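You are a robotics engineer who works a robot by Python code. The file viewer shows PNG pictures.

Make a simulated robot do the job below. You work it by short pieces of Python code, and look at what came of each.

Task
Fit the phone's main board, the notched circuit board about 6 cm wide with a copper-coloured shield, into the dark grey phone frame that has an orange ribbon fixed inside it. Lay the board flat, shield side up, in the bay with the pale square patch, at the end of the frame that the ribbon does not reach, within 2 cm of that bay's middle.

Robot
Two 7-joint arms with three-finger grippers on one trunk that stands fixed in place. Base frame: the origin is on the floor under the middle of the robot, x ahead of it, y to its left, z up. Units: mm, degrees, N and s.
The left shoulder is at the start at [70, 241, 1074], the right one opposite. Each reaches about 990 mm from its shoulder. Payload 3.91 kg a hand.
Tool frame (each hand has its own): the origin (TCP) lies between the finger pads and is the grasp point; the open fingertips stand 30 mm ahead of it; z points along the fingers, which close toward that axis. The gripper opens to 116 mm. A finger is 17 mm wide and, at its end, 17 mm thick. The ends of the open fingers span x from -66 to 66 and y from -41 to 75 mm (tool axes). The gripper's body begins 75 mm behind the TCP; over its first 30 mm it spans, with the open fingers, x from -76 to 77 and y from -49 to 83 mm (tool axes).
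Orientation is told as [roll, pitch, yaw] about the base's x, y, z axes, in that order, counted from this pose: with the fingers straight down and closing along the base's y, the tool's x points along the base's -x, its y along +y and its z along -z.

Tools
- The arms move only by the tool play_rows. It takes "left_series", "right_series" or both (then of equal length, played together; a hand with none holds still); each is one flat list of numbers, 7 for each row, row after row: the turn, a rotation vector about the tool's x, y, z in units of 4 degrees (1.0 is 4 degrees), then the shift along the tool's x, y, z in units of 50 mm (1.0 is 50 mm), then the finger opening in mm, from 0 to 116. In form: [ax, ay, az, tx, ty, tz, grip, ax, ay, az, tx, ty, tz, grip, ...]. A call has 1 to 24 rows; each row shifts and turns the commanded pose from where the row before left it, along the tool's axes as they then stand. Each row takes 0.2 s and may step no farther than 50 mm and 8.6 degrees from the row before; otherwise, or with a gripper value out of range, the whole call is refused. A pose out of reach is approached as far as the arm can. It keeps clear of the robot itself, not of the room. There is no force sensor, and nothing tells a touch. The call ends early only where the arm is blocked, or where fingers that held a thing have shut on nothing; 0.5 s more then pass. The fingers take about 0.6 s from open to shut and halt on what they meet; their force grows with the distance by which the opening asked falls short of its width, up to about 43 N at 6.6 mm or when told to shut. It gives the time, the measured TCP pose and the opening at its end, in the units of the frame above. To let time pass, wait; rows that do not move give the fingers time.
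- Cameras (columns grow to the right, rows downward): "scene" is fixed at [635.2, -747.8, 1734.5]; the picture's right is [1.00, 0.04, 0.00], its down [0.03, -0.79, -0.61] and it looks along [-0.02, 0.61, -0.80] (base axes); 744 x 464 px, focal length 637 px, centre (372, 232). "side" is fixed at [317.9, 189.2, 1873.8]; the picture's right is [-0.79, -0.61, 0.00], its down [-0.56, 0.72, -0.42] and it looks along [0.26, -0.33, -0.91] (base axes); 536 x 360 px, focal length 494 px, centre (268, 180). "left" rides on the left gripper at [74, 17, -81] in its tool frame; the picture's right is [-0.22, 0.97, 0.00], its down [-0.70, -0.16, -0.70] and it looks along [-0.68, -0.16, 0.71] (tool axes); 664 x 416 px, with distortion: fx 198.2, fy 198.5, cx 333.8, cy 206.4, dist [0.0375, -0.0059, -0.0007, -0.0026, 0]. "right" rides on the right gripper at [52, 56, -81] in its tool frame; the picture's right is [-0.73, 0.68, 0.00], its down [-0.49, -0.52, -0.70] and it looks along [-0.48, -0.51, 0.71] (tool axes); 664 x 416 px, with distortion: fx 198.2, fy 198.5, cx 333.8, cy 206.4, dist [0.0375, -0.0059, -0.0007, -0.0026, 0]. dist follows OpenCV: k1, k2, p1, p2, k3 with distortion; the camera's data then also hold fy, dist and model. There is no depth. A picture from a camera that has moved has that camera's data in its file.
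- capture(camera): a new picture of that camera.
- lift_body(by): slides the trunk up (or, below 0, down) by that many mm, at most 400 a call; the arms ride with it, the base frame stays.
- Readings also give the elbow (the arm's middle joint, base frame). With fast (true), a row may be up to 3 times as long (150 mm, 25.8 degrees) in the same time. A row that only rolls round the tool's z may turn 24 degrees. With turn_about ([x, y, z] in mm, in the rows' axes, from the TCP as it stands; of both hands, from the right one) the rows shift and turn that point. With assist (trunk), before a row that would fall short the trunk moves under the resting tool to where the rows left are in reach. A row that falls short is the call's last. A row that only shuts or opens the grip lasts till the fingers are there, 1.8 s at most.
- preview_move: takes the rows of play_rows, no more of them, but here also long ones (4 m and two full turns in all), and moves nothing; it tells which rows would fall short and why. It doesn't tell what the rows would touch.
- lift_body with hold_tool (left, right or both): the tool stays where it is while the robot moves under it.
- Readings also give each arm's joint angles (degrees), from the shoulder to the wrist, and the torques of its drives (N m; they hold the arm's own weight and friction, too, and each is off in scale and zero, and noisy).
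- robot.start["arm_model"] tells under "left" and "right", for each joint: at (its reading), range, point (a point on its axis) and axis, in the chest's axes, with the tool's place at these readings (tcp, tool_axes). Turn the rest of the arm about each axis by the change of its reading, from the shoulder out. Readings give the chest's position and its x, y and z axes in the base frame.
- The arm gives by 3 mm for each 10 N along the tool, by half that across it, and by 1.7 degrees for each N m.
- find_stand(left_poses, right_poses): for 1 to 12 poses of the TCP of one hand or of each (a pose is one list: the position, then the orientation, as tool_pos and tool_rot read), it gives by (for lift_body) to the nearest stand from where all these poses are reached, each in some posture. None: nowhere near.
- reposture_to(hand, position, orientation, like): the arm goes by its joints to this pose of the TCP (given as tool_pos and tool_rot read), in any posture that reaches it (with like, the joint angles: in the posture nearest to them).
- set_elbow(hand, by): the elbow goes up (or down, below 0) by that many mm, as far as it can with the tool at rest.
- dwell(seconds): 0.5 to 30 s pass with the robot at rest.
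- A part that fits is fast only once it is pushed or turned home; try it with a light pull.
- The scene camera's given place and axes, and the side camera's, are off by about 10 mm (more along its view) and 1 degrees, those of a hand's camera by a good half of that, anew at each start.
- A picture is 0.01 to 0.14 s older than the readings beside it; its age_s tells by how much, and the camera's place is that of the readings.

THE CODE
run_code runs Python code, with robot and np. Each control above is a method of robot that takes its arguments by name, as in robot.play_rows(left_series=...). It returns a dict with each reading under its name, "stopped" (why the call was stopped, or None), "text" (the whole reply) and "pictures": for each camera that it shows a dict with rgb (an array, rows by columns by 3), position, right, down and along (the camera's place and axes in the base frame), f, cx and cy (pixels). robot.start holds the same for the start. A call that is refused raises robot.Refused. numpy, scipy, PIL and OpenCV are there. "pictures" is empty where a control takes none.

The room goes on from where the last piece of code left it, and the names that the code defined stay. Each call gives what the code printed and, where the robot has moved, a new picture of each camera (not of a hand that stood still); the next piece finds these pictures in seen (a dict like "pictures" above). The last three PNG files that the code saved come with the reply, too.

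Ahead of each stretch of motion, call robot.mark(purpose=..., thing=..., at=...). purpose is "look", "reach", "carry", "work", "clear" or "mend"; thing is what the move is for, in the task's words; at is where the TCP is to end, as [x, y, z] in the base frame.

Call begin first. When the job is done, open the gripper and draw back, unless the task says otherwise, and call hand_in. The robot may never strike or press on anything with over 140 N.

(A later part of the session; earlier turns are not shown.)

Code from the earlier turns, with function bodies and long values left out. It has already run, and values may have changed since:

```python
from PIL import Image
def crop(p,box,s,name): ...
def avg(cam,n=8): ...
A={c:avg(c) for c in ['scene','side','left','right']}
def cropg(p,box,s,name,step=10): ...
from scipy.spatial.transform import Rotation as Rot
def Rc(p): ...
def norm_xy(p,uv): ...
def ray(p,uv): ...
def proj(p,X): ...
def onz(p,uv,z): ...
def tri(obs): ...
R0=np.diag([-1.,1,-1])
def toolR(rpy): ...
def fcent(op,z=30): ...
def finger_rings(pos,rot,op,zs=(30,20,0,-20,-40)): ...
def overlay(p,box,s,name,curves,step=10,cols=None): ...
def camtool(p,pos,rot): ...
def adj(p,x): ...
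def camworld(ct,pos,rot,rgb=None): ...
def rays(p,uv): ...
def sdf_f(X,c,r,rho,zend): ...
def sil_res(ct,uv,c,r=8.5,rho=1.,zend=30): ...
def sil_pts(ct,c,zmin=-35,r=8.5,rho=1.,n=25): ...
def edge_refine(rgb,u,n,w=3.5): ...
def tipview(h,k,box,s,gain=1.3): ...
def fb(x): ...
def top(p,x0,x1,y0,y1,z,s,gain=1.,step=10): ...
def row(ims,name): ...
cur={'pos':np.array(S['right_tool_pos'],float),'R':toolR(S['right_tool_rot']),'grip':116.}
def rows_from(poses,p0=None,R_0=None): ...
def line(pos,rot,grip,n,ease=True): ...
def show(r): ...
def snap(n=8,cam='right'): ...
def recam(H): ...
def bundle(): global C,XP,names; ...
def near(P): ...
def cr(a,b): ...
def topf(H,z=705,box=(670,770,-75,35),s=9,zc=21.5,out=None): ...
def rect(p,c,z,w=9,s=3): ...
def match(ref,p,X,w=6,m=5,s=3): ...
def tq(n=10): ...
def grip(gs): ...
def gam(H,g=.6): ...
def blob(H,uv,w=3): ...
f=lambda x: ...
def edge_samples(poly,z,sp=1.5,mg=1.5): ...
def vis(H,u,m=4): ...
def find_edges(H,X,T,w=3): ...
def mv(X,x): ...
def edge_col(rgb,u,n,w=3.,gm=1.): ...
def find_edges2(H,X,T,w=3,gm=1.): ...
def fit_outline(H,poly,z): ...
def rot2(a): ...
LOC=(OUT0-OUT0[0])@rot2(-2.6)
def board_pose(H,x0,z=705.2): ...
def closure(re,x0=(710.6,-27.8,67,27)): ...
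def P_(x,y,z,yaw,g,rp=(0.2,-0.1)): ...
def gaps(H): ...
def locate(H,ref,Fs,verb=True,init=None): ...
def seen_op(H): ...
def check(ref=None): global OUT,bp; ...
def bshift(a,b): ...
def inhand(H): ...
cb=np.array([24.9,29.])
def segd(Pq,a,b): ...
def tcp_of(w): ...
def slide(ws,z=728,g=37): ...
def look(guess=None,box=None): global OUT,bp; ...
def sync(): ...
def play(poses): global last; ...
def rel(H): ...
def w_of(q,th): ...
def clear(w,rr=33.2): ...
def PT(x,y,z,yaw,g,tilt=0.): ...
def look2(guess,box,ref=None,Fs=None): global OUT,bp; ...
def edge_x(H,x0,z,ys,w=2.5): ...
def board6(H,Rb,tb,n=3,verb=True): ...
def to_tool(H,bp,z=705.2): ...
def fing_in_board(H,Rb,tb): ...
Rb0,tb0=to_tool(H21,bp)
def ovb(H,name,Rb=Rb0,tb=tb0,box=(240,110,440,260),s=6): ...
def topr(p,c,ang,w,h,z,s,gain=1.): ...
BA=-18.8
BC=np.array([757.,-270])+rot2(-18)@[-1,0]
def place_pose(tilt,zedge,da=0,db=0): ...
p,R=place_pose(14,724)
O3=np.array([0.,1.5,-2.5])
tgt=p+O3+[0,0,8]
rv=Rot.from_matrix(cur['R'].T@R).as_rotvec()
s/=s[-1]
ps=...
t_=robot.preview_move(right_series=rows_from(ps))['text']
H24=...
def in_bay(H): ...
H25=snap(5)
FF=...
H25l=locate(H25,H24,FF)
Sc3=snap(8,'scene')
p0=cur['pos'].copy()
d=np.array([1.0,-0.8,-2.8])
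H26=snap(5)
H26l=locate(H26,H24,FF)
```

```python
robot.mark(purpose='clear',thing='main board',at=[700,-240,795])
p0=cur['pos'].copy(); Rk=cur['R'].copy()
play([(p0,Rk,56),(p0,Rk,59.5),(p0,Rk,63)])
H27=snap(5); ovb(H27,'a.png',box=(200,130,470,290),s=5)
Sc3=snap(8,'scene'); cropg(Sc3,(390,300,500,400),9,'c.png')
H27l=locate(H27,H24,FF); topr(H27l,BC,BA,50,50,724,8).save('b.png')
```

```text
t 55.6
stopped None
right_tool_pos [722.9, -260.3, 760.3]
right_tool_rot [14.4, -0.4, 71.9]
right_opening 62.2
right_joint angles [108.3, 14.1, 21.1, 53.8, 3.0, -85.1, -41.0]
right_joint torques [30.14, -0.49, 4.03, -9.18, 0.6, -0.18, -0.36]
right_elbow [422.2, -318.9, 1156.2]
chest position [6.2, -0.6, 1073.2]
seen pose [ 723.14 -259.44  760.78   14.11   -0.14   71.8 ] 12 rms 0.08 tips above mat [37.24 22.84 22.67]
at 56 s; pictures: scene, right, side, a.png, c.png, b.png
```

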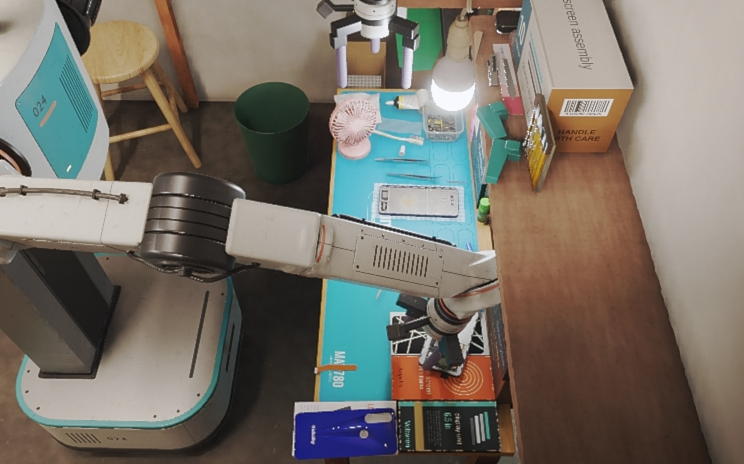

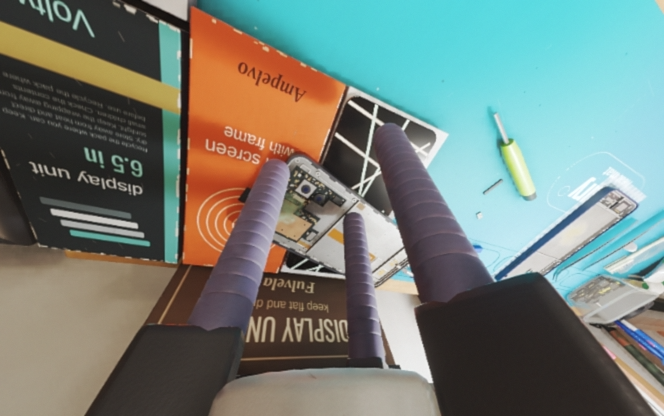

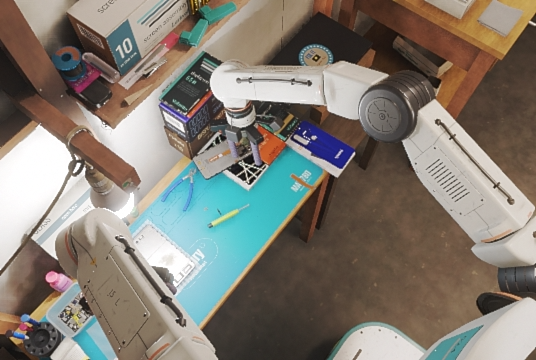

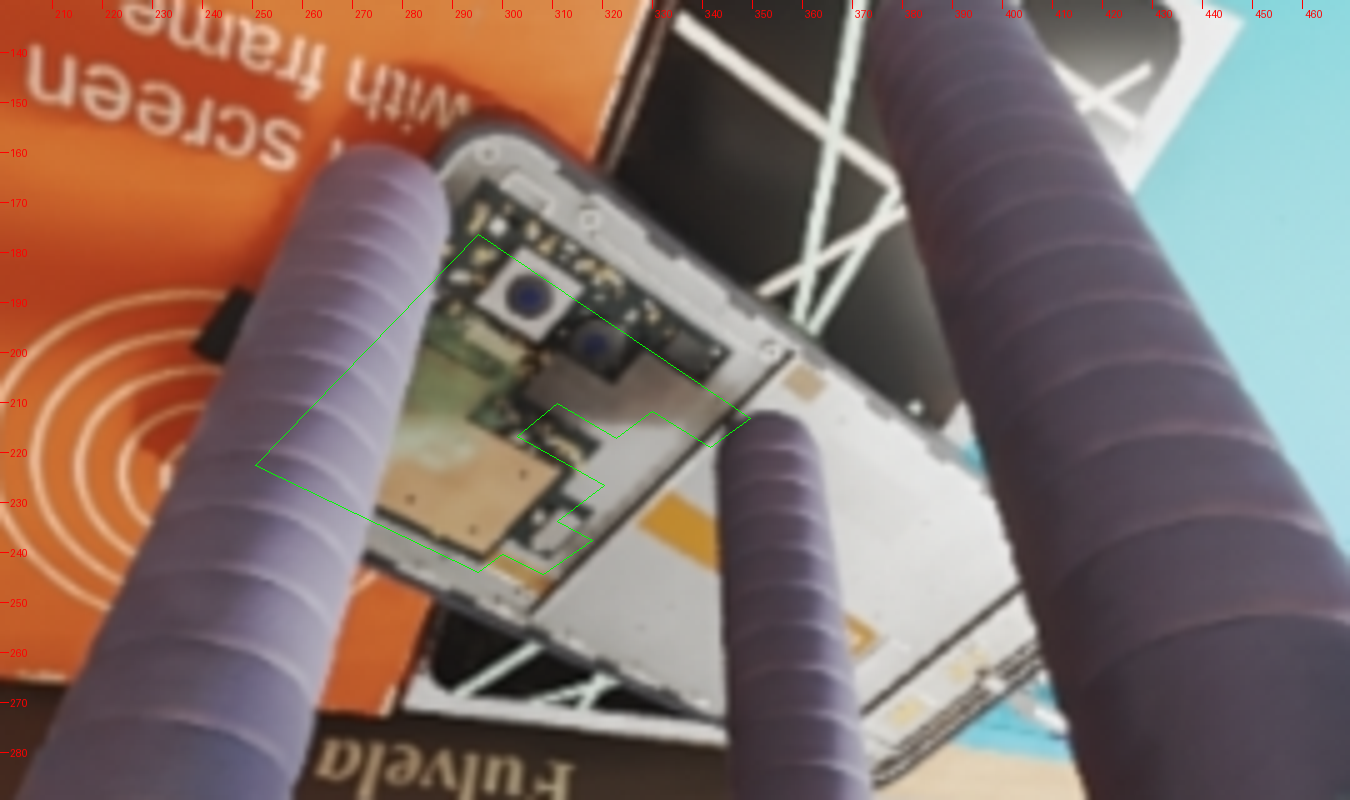

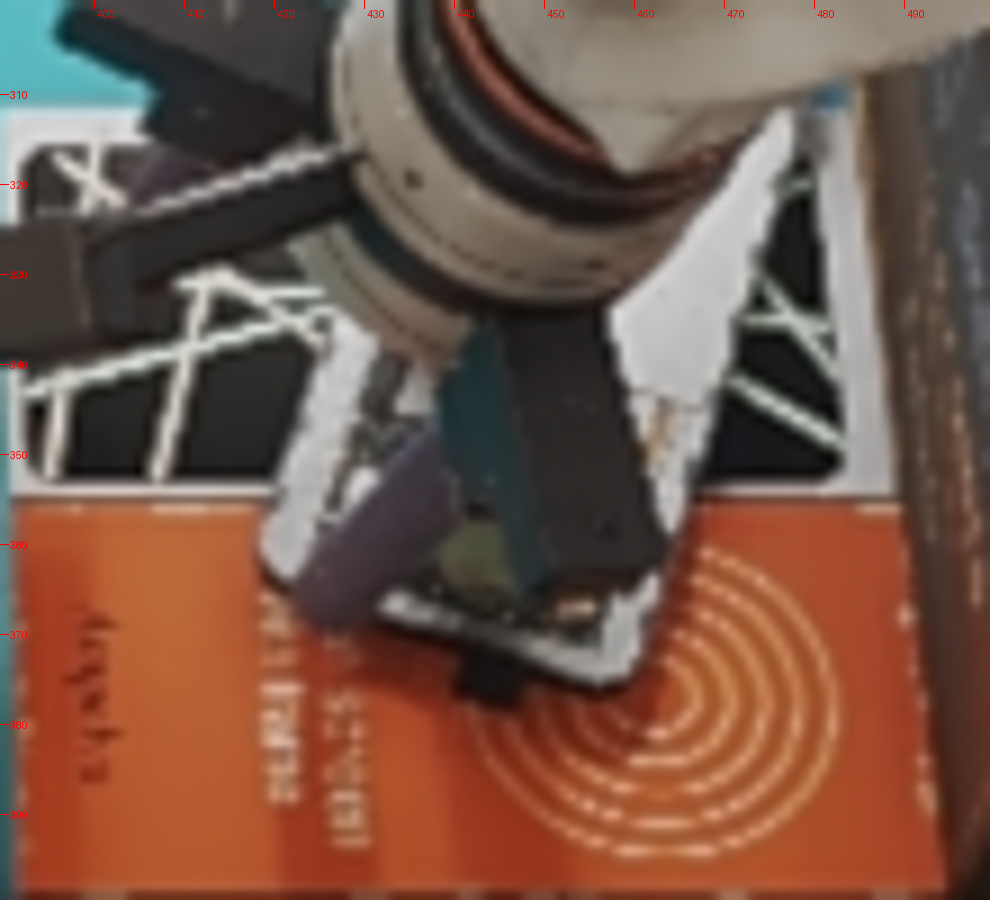

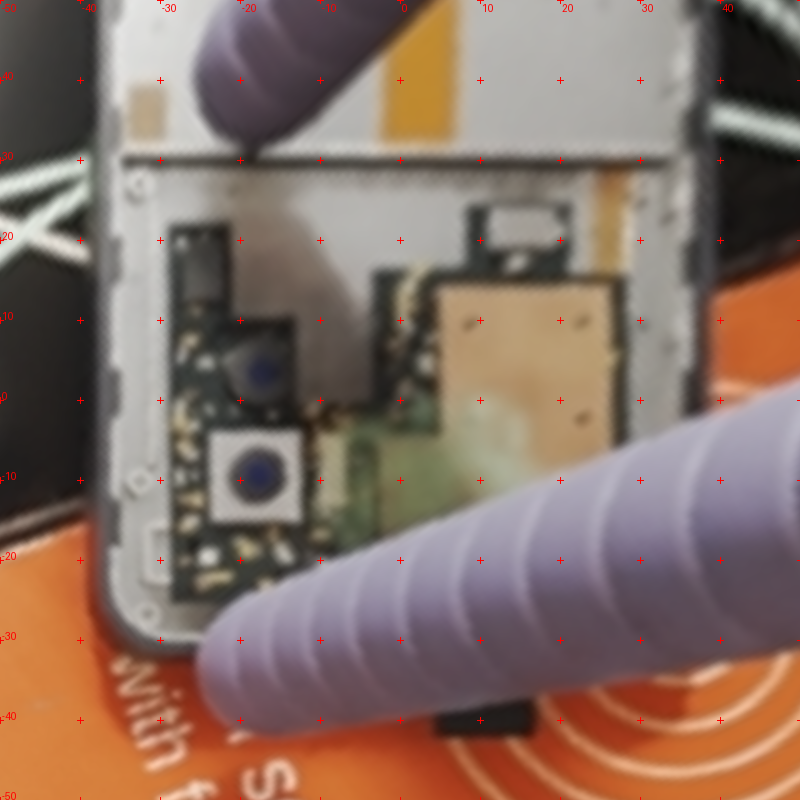

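```python
robot.mark(purpose='clear',thing='main board',at=[590,-260,870])
p0=cur['pos'].copy(); Rk=cur['R'].copy(); rv=Rot.from_matrix(Rk.T@toolR([0,0,72])).as_rotvec(); tg=np.array([590,-260,870.])
sx=[0,.02,.12,.3,.52,.74,.91,1]; sz=[.06,.2,.38,.56,.72,.86,.95,1]; gs=[63,63,75,95,116,116,116,116]
play([(p0+(tg-p0)*[a,a,b],Rk@Rot.from_rotvec(rv*a).as_matrix(),g) for a,b,g in zip(sx,sz,gs)])
H28=snap(6); Sf=snap(8,'scene'); Df=snap(8,'side'); Lf=snap(8,'left')
row([topr(p,BC,BA,48,48,724,5) for p in (Sf,Df,H28,Lf)],'a.png')
row([Image.fromarray(np.clip(abs(a['rgb'].astype(int)-b['rgb'])*3,0,255).astype(np.uint8)).crop(bx).resize((900,1000)) for a,b,bx in ((Sf,A['scene'],(280,80,620,464)),(Df,A['side'],(90,40,360,340)))],'b.png')
H27l['op']=62.2; b_=board_pose(H27l,np.r_[BC+rot2(BA)@[29,-25.5],BA+90],723.3); print('centre off the bay middle',(b_[:2]+rot2(b_[2])@cb-BC)@rot2(BA))
Rb,tb=board6(H27l,*to_tool(H27l,b_,723.3)); R=toolR(H27l['tr']); print('normal',R@Rb[:,2],'centre',R@(Rb@np.r_[cb,0]+tb)+H27l['tp'])
```

```text
t 57.7
stopped None
right_tool_pos [591.1, -262.2, 872.2]
right_tool_rot [0.2, -0.1, 71.9]
right_opening 115.6
right_joint angles [145.5, 18.4, 10.9, 104.5, -15.3, -54.2, -37.4]
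right_joint torques [20.71, -2.5, 4.91, -8.13, 0.57, -0.07, -0.4]
right_elbow [298.2, -349.6, 1346.8]
chest position [4.9, -0.5, 1072.8]
board [ 775.88 -302.67   71.69] 120 0.5491305243287384
centre off the bay middle [ 0.19 -0.18]
fit 123 0.19752451892921197
normal [0.01 0.02 1.  ] centre [ 756.03 -269.78  723.23]
at 58 s; pictures: scene, right, side, a.png, b.png
```

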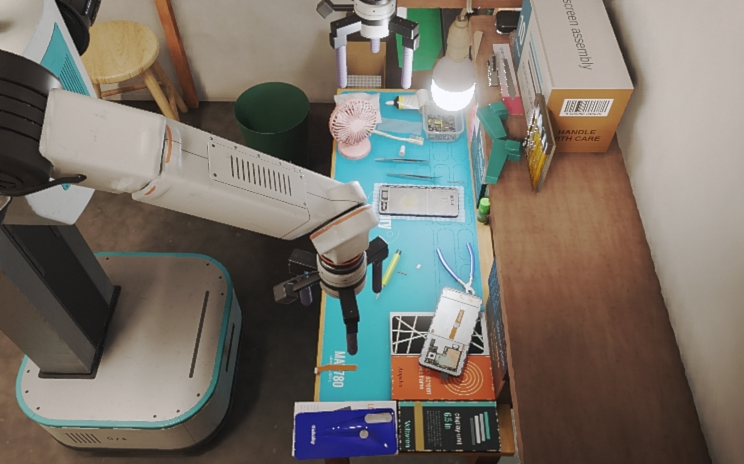

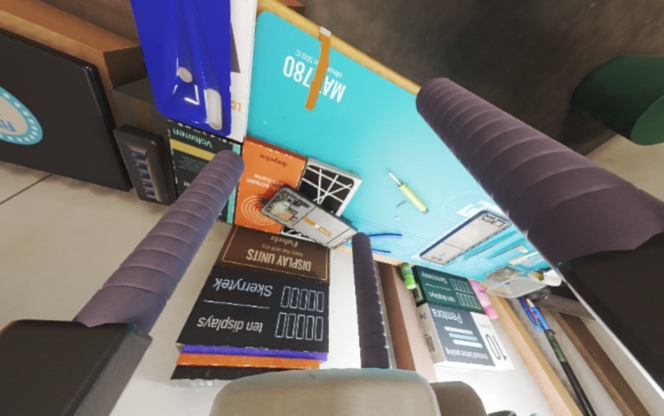

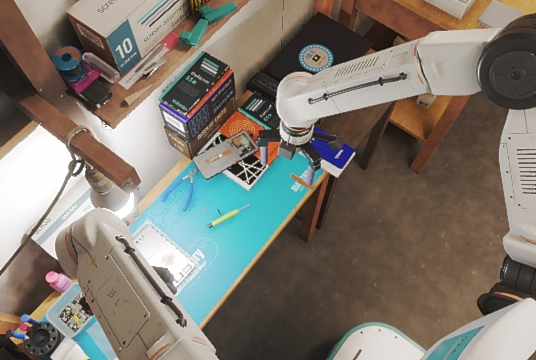

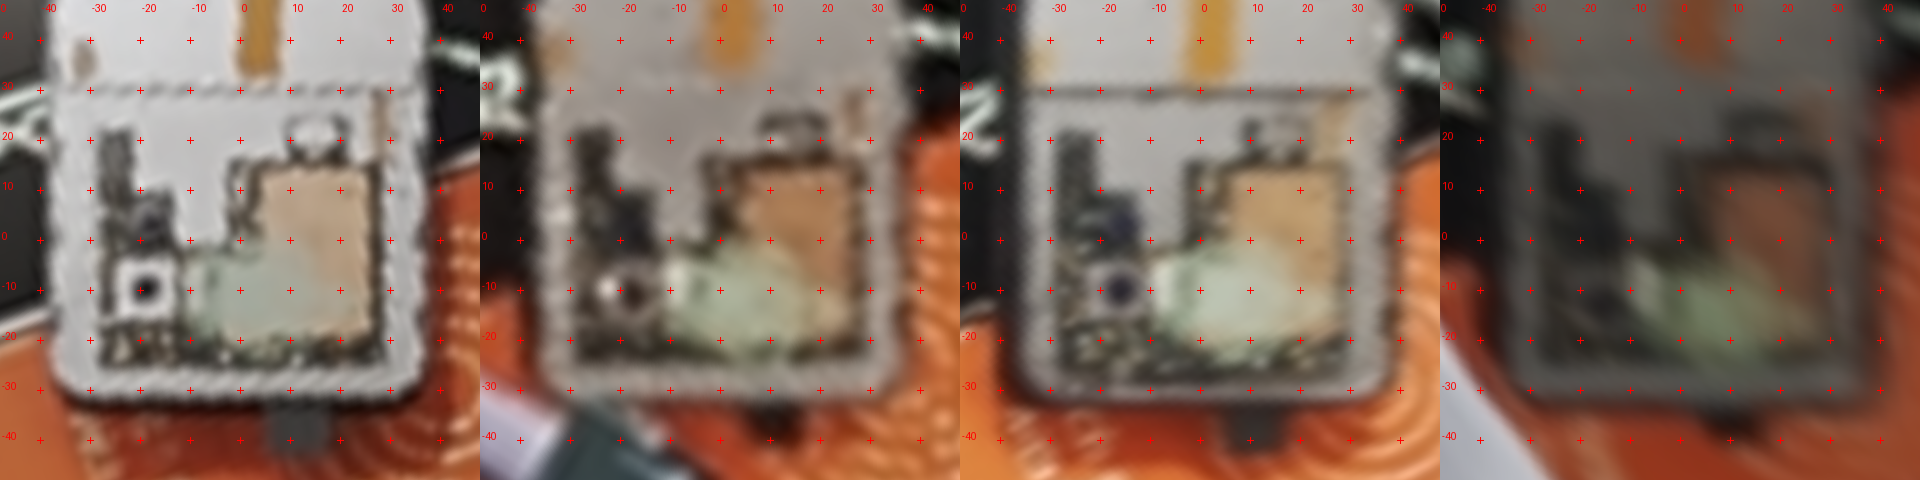

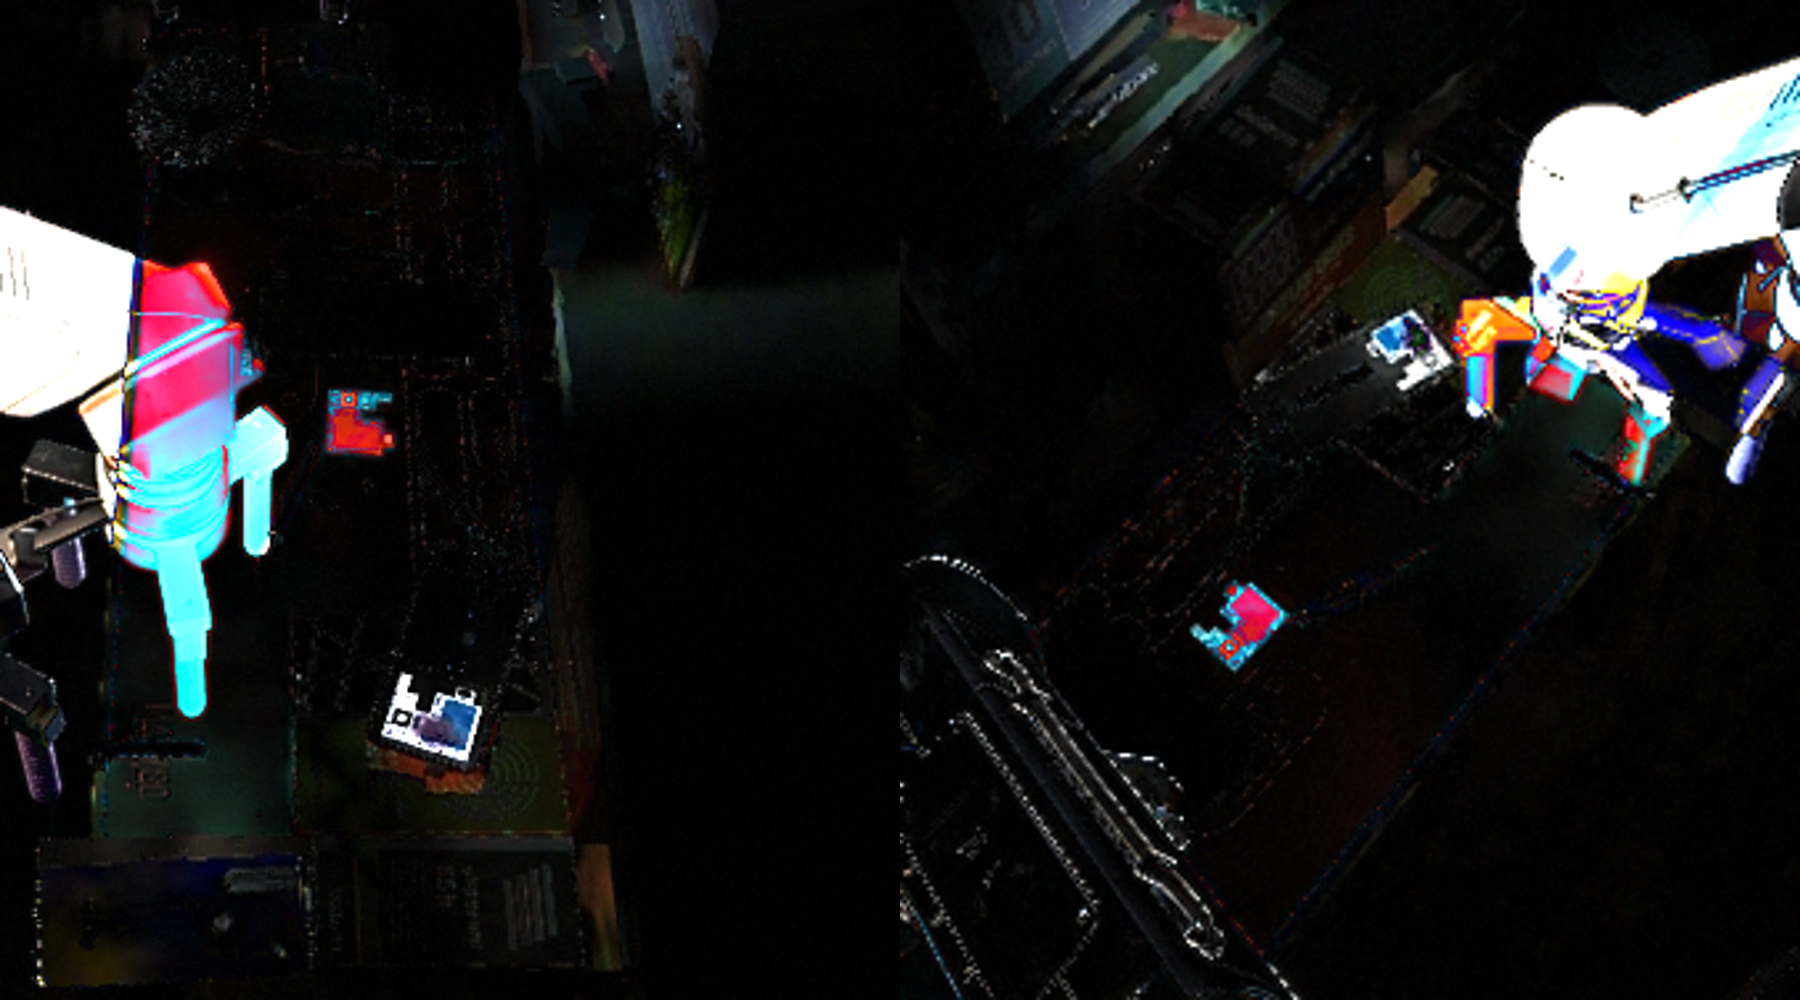

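Request:
hand_in()

```text
Handed in.
```

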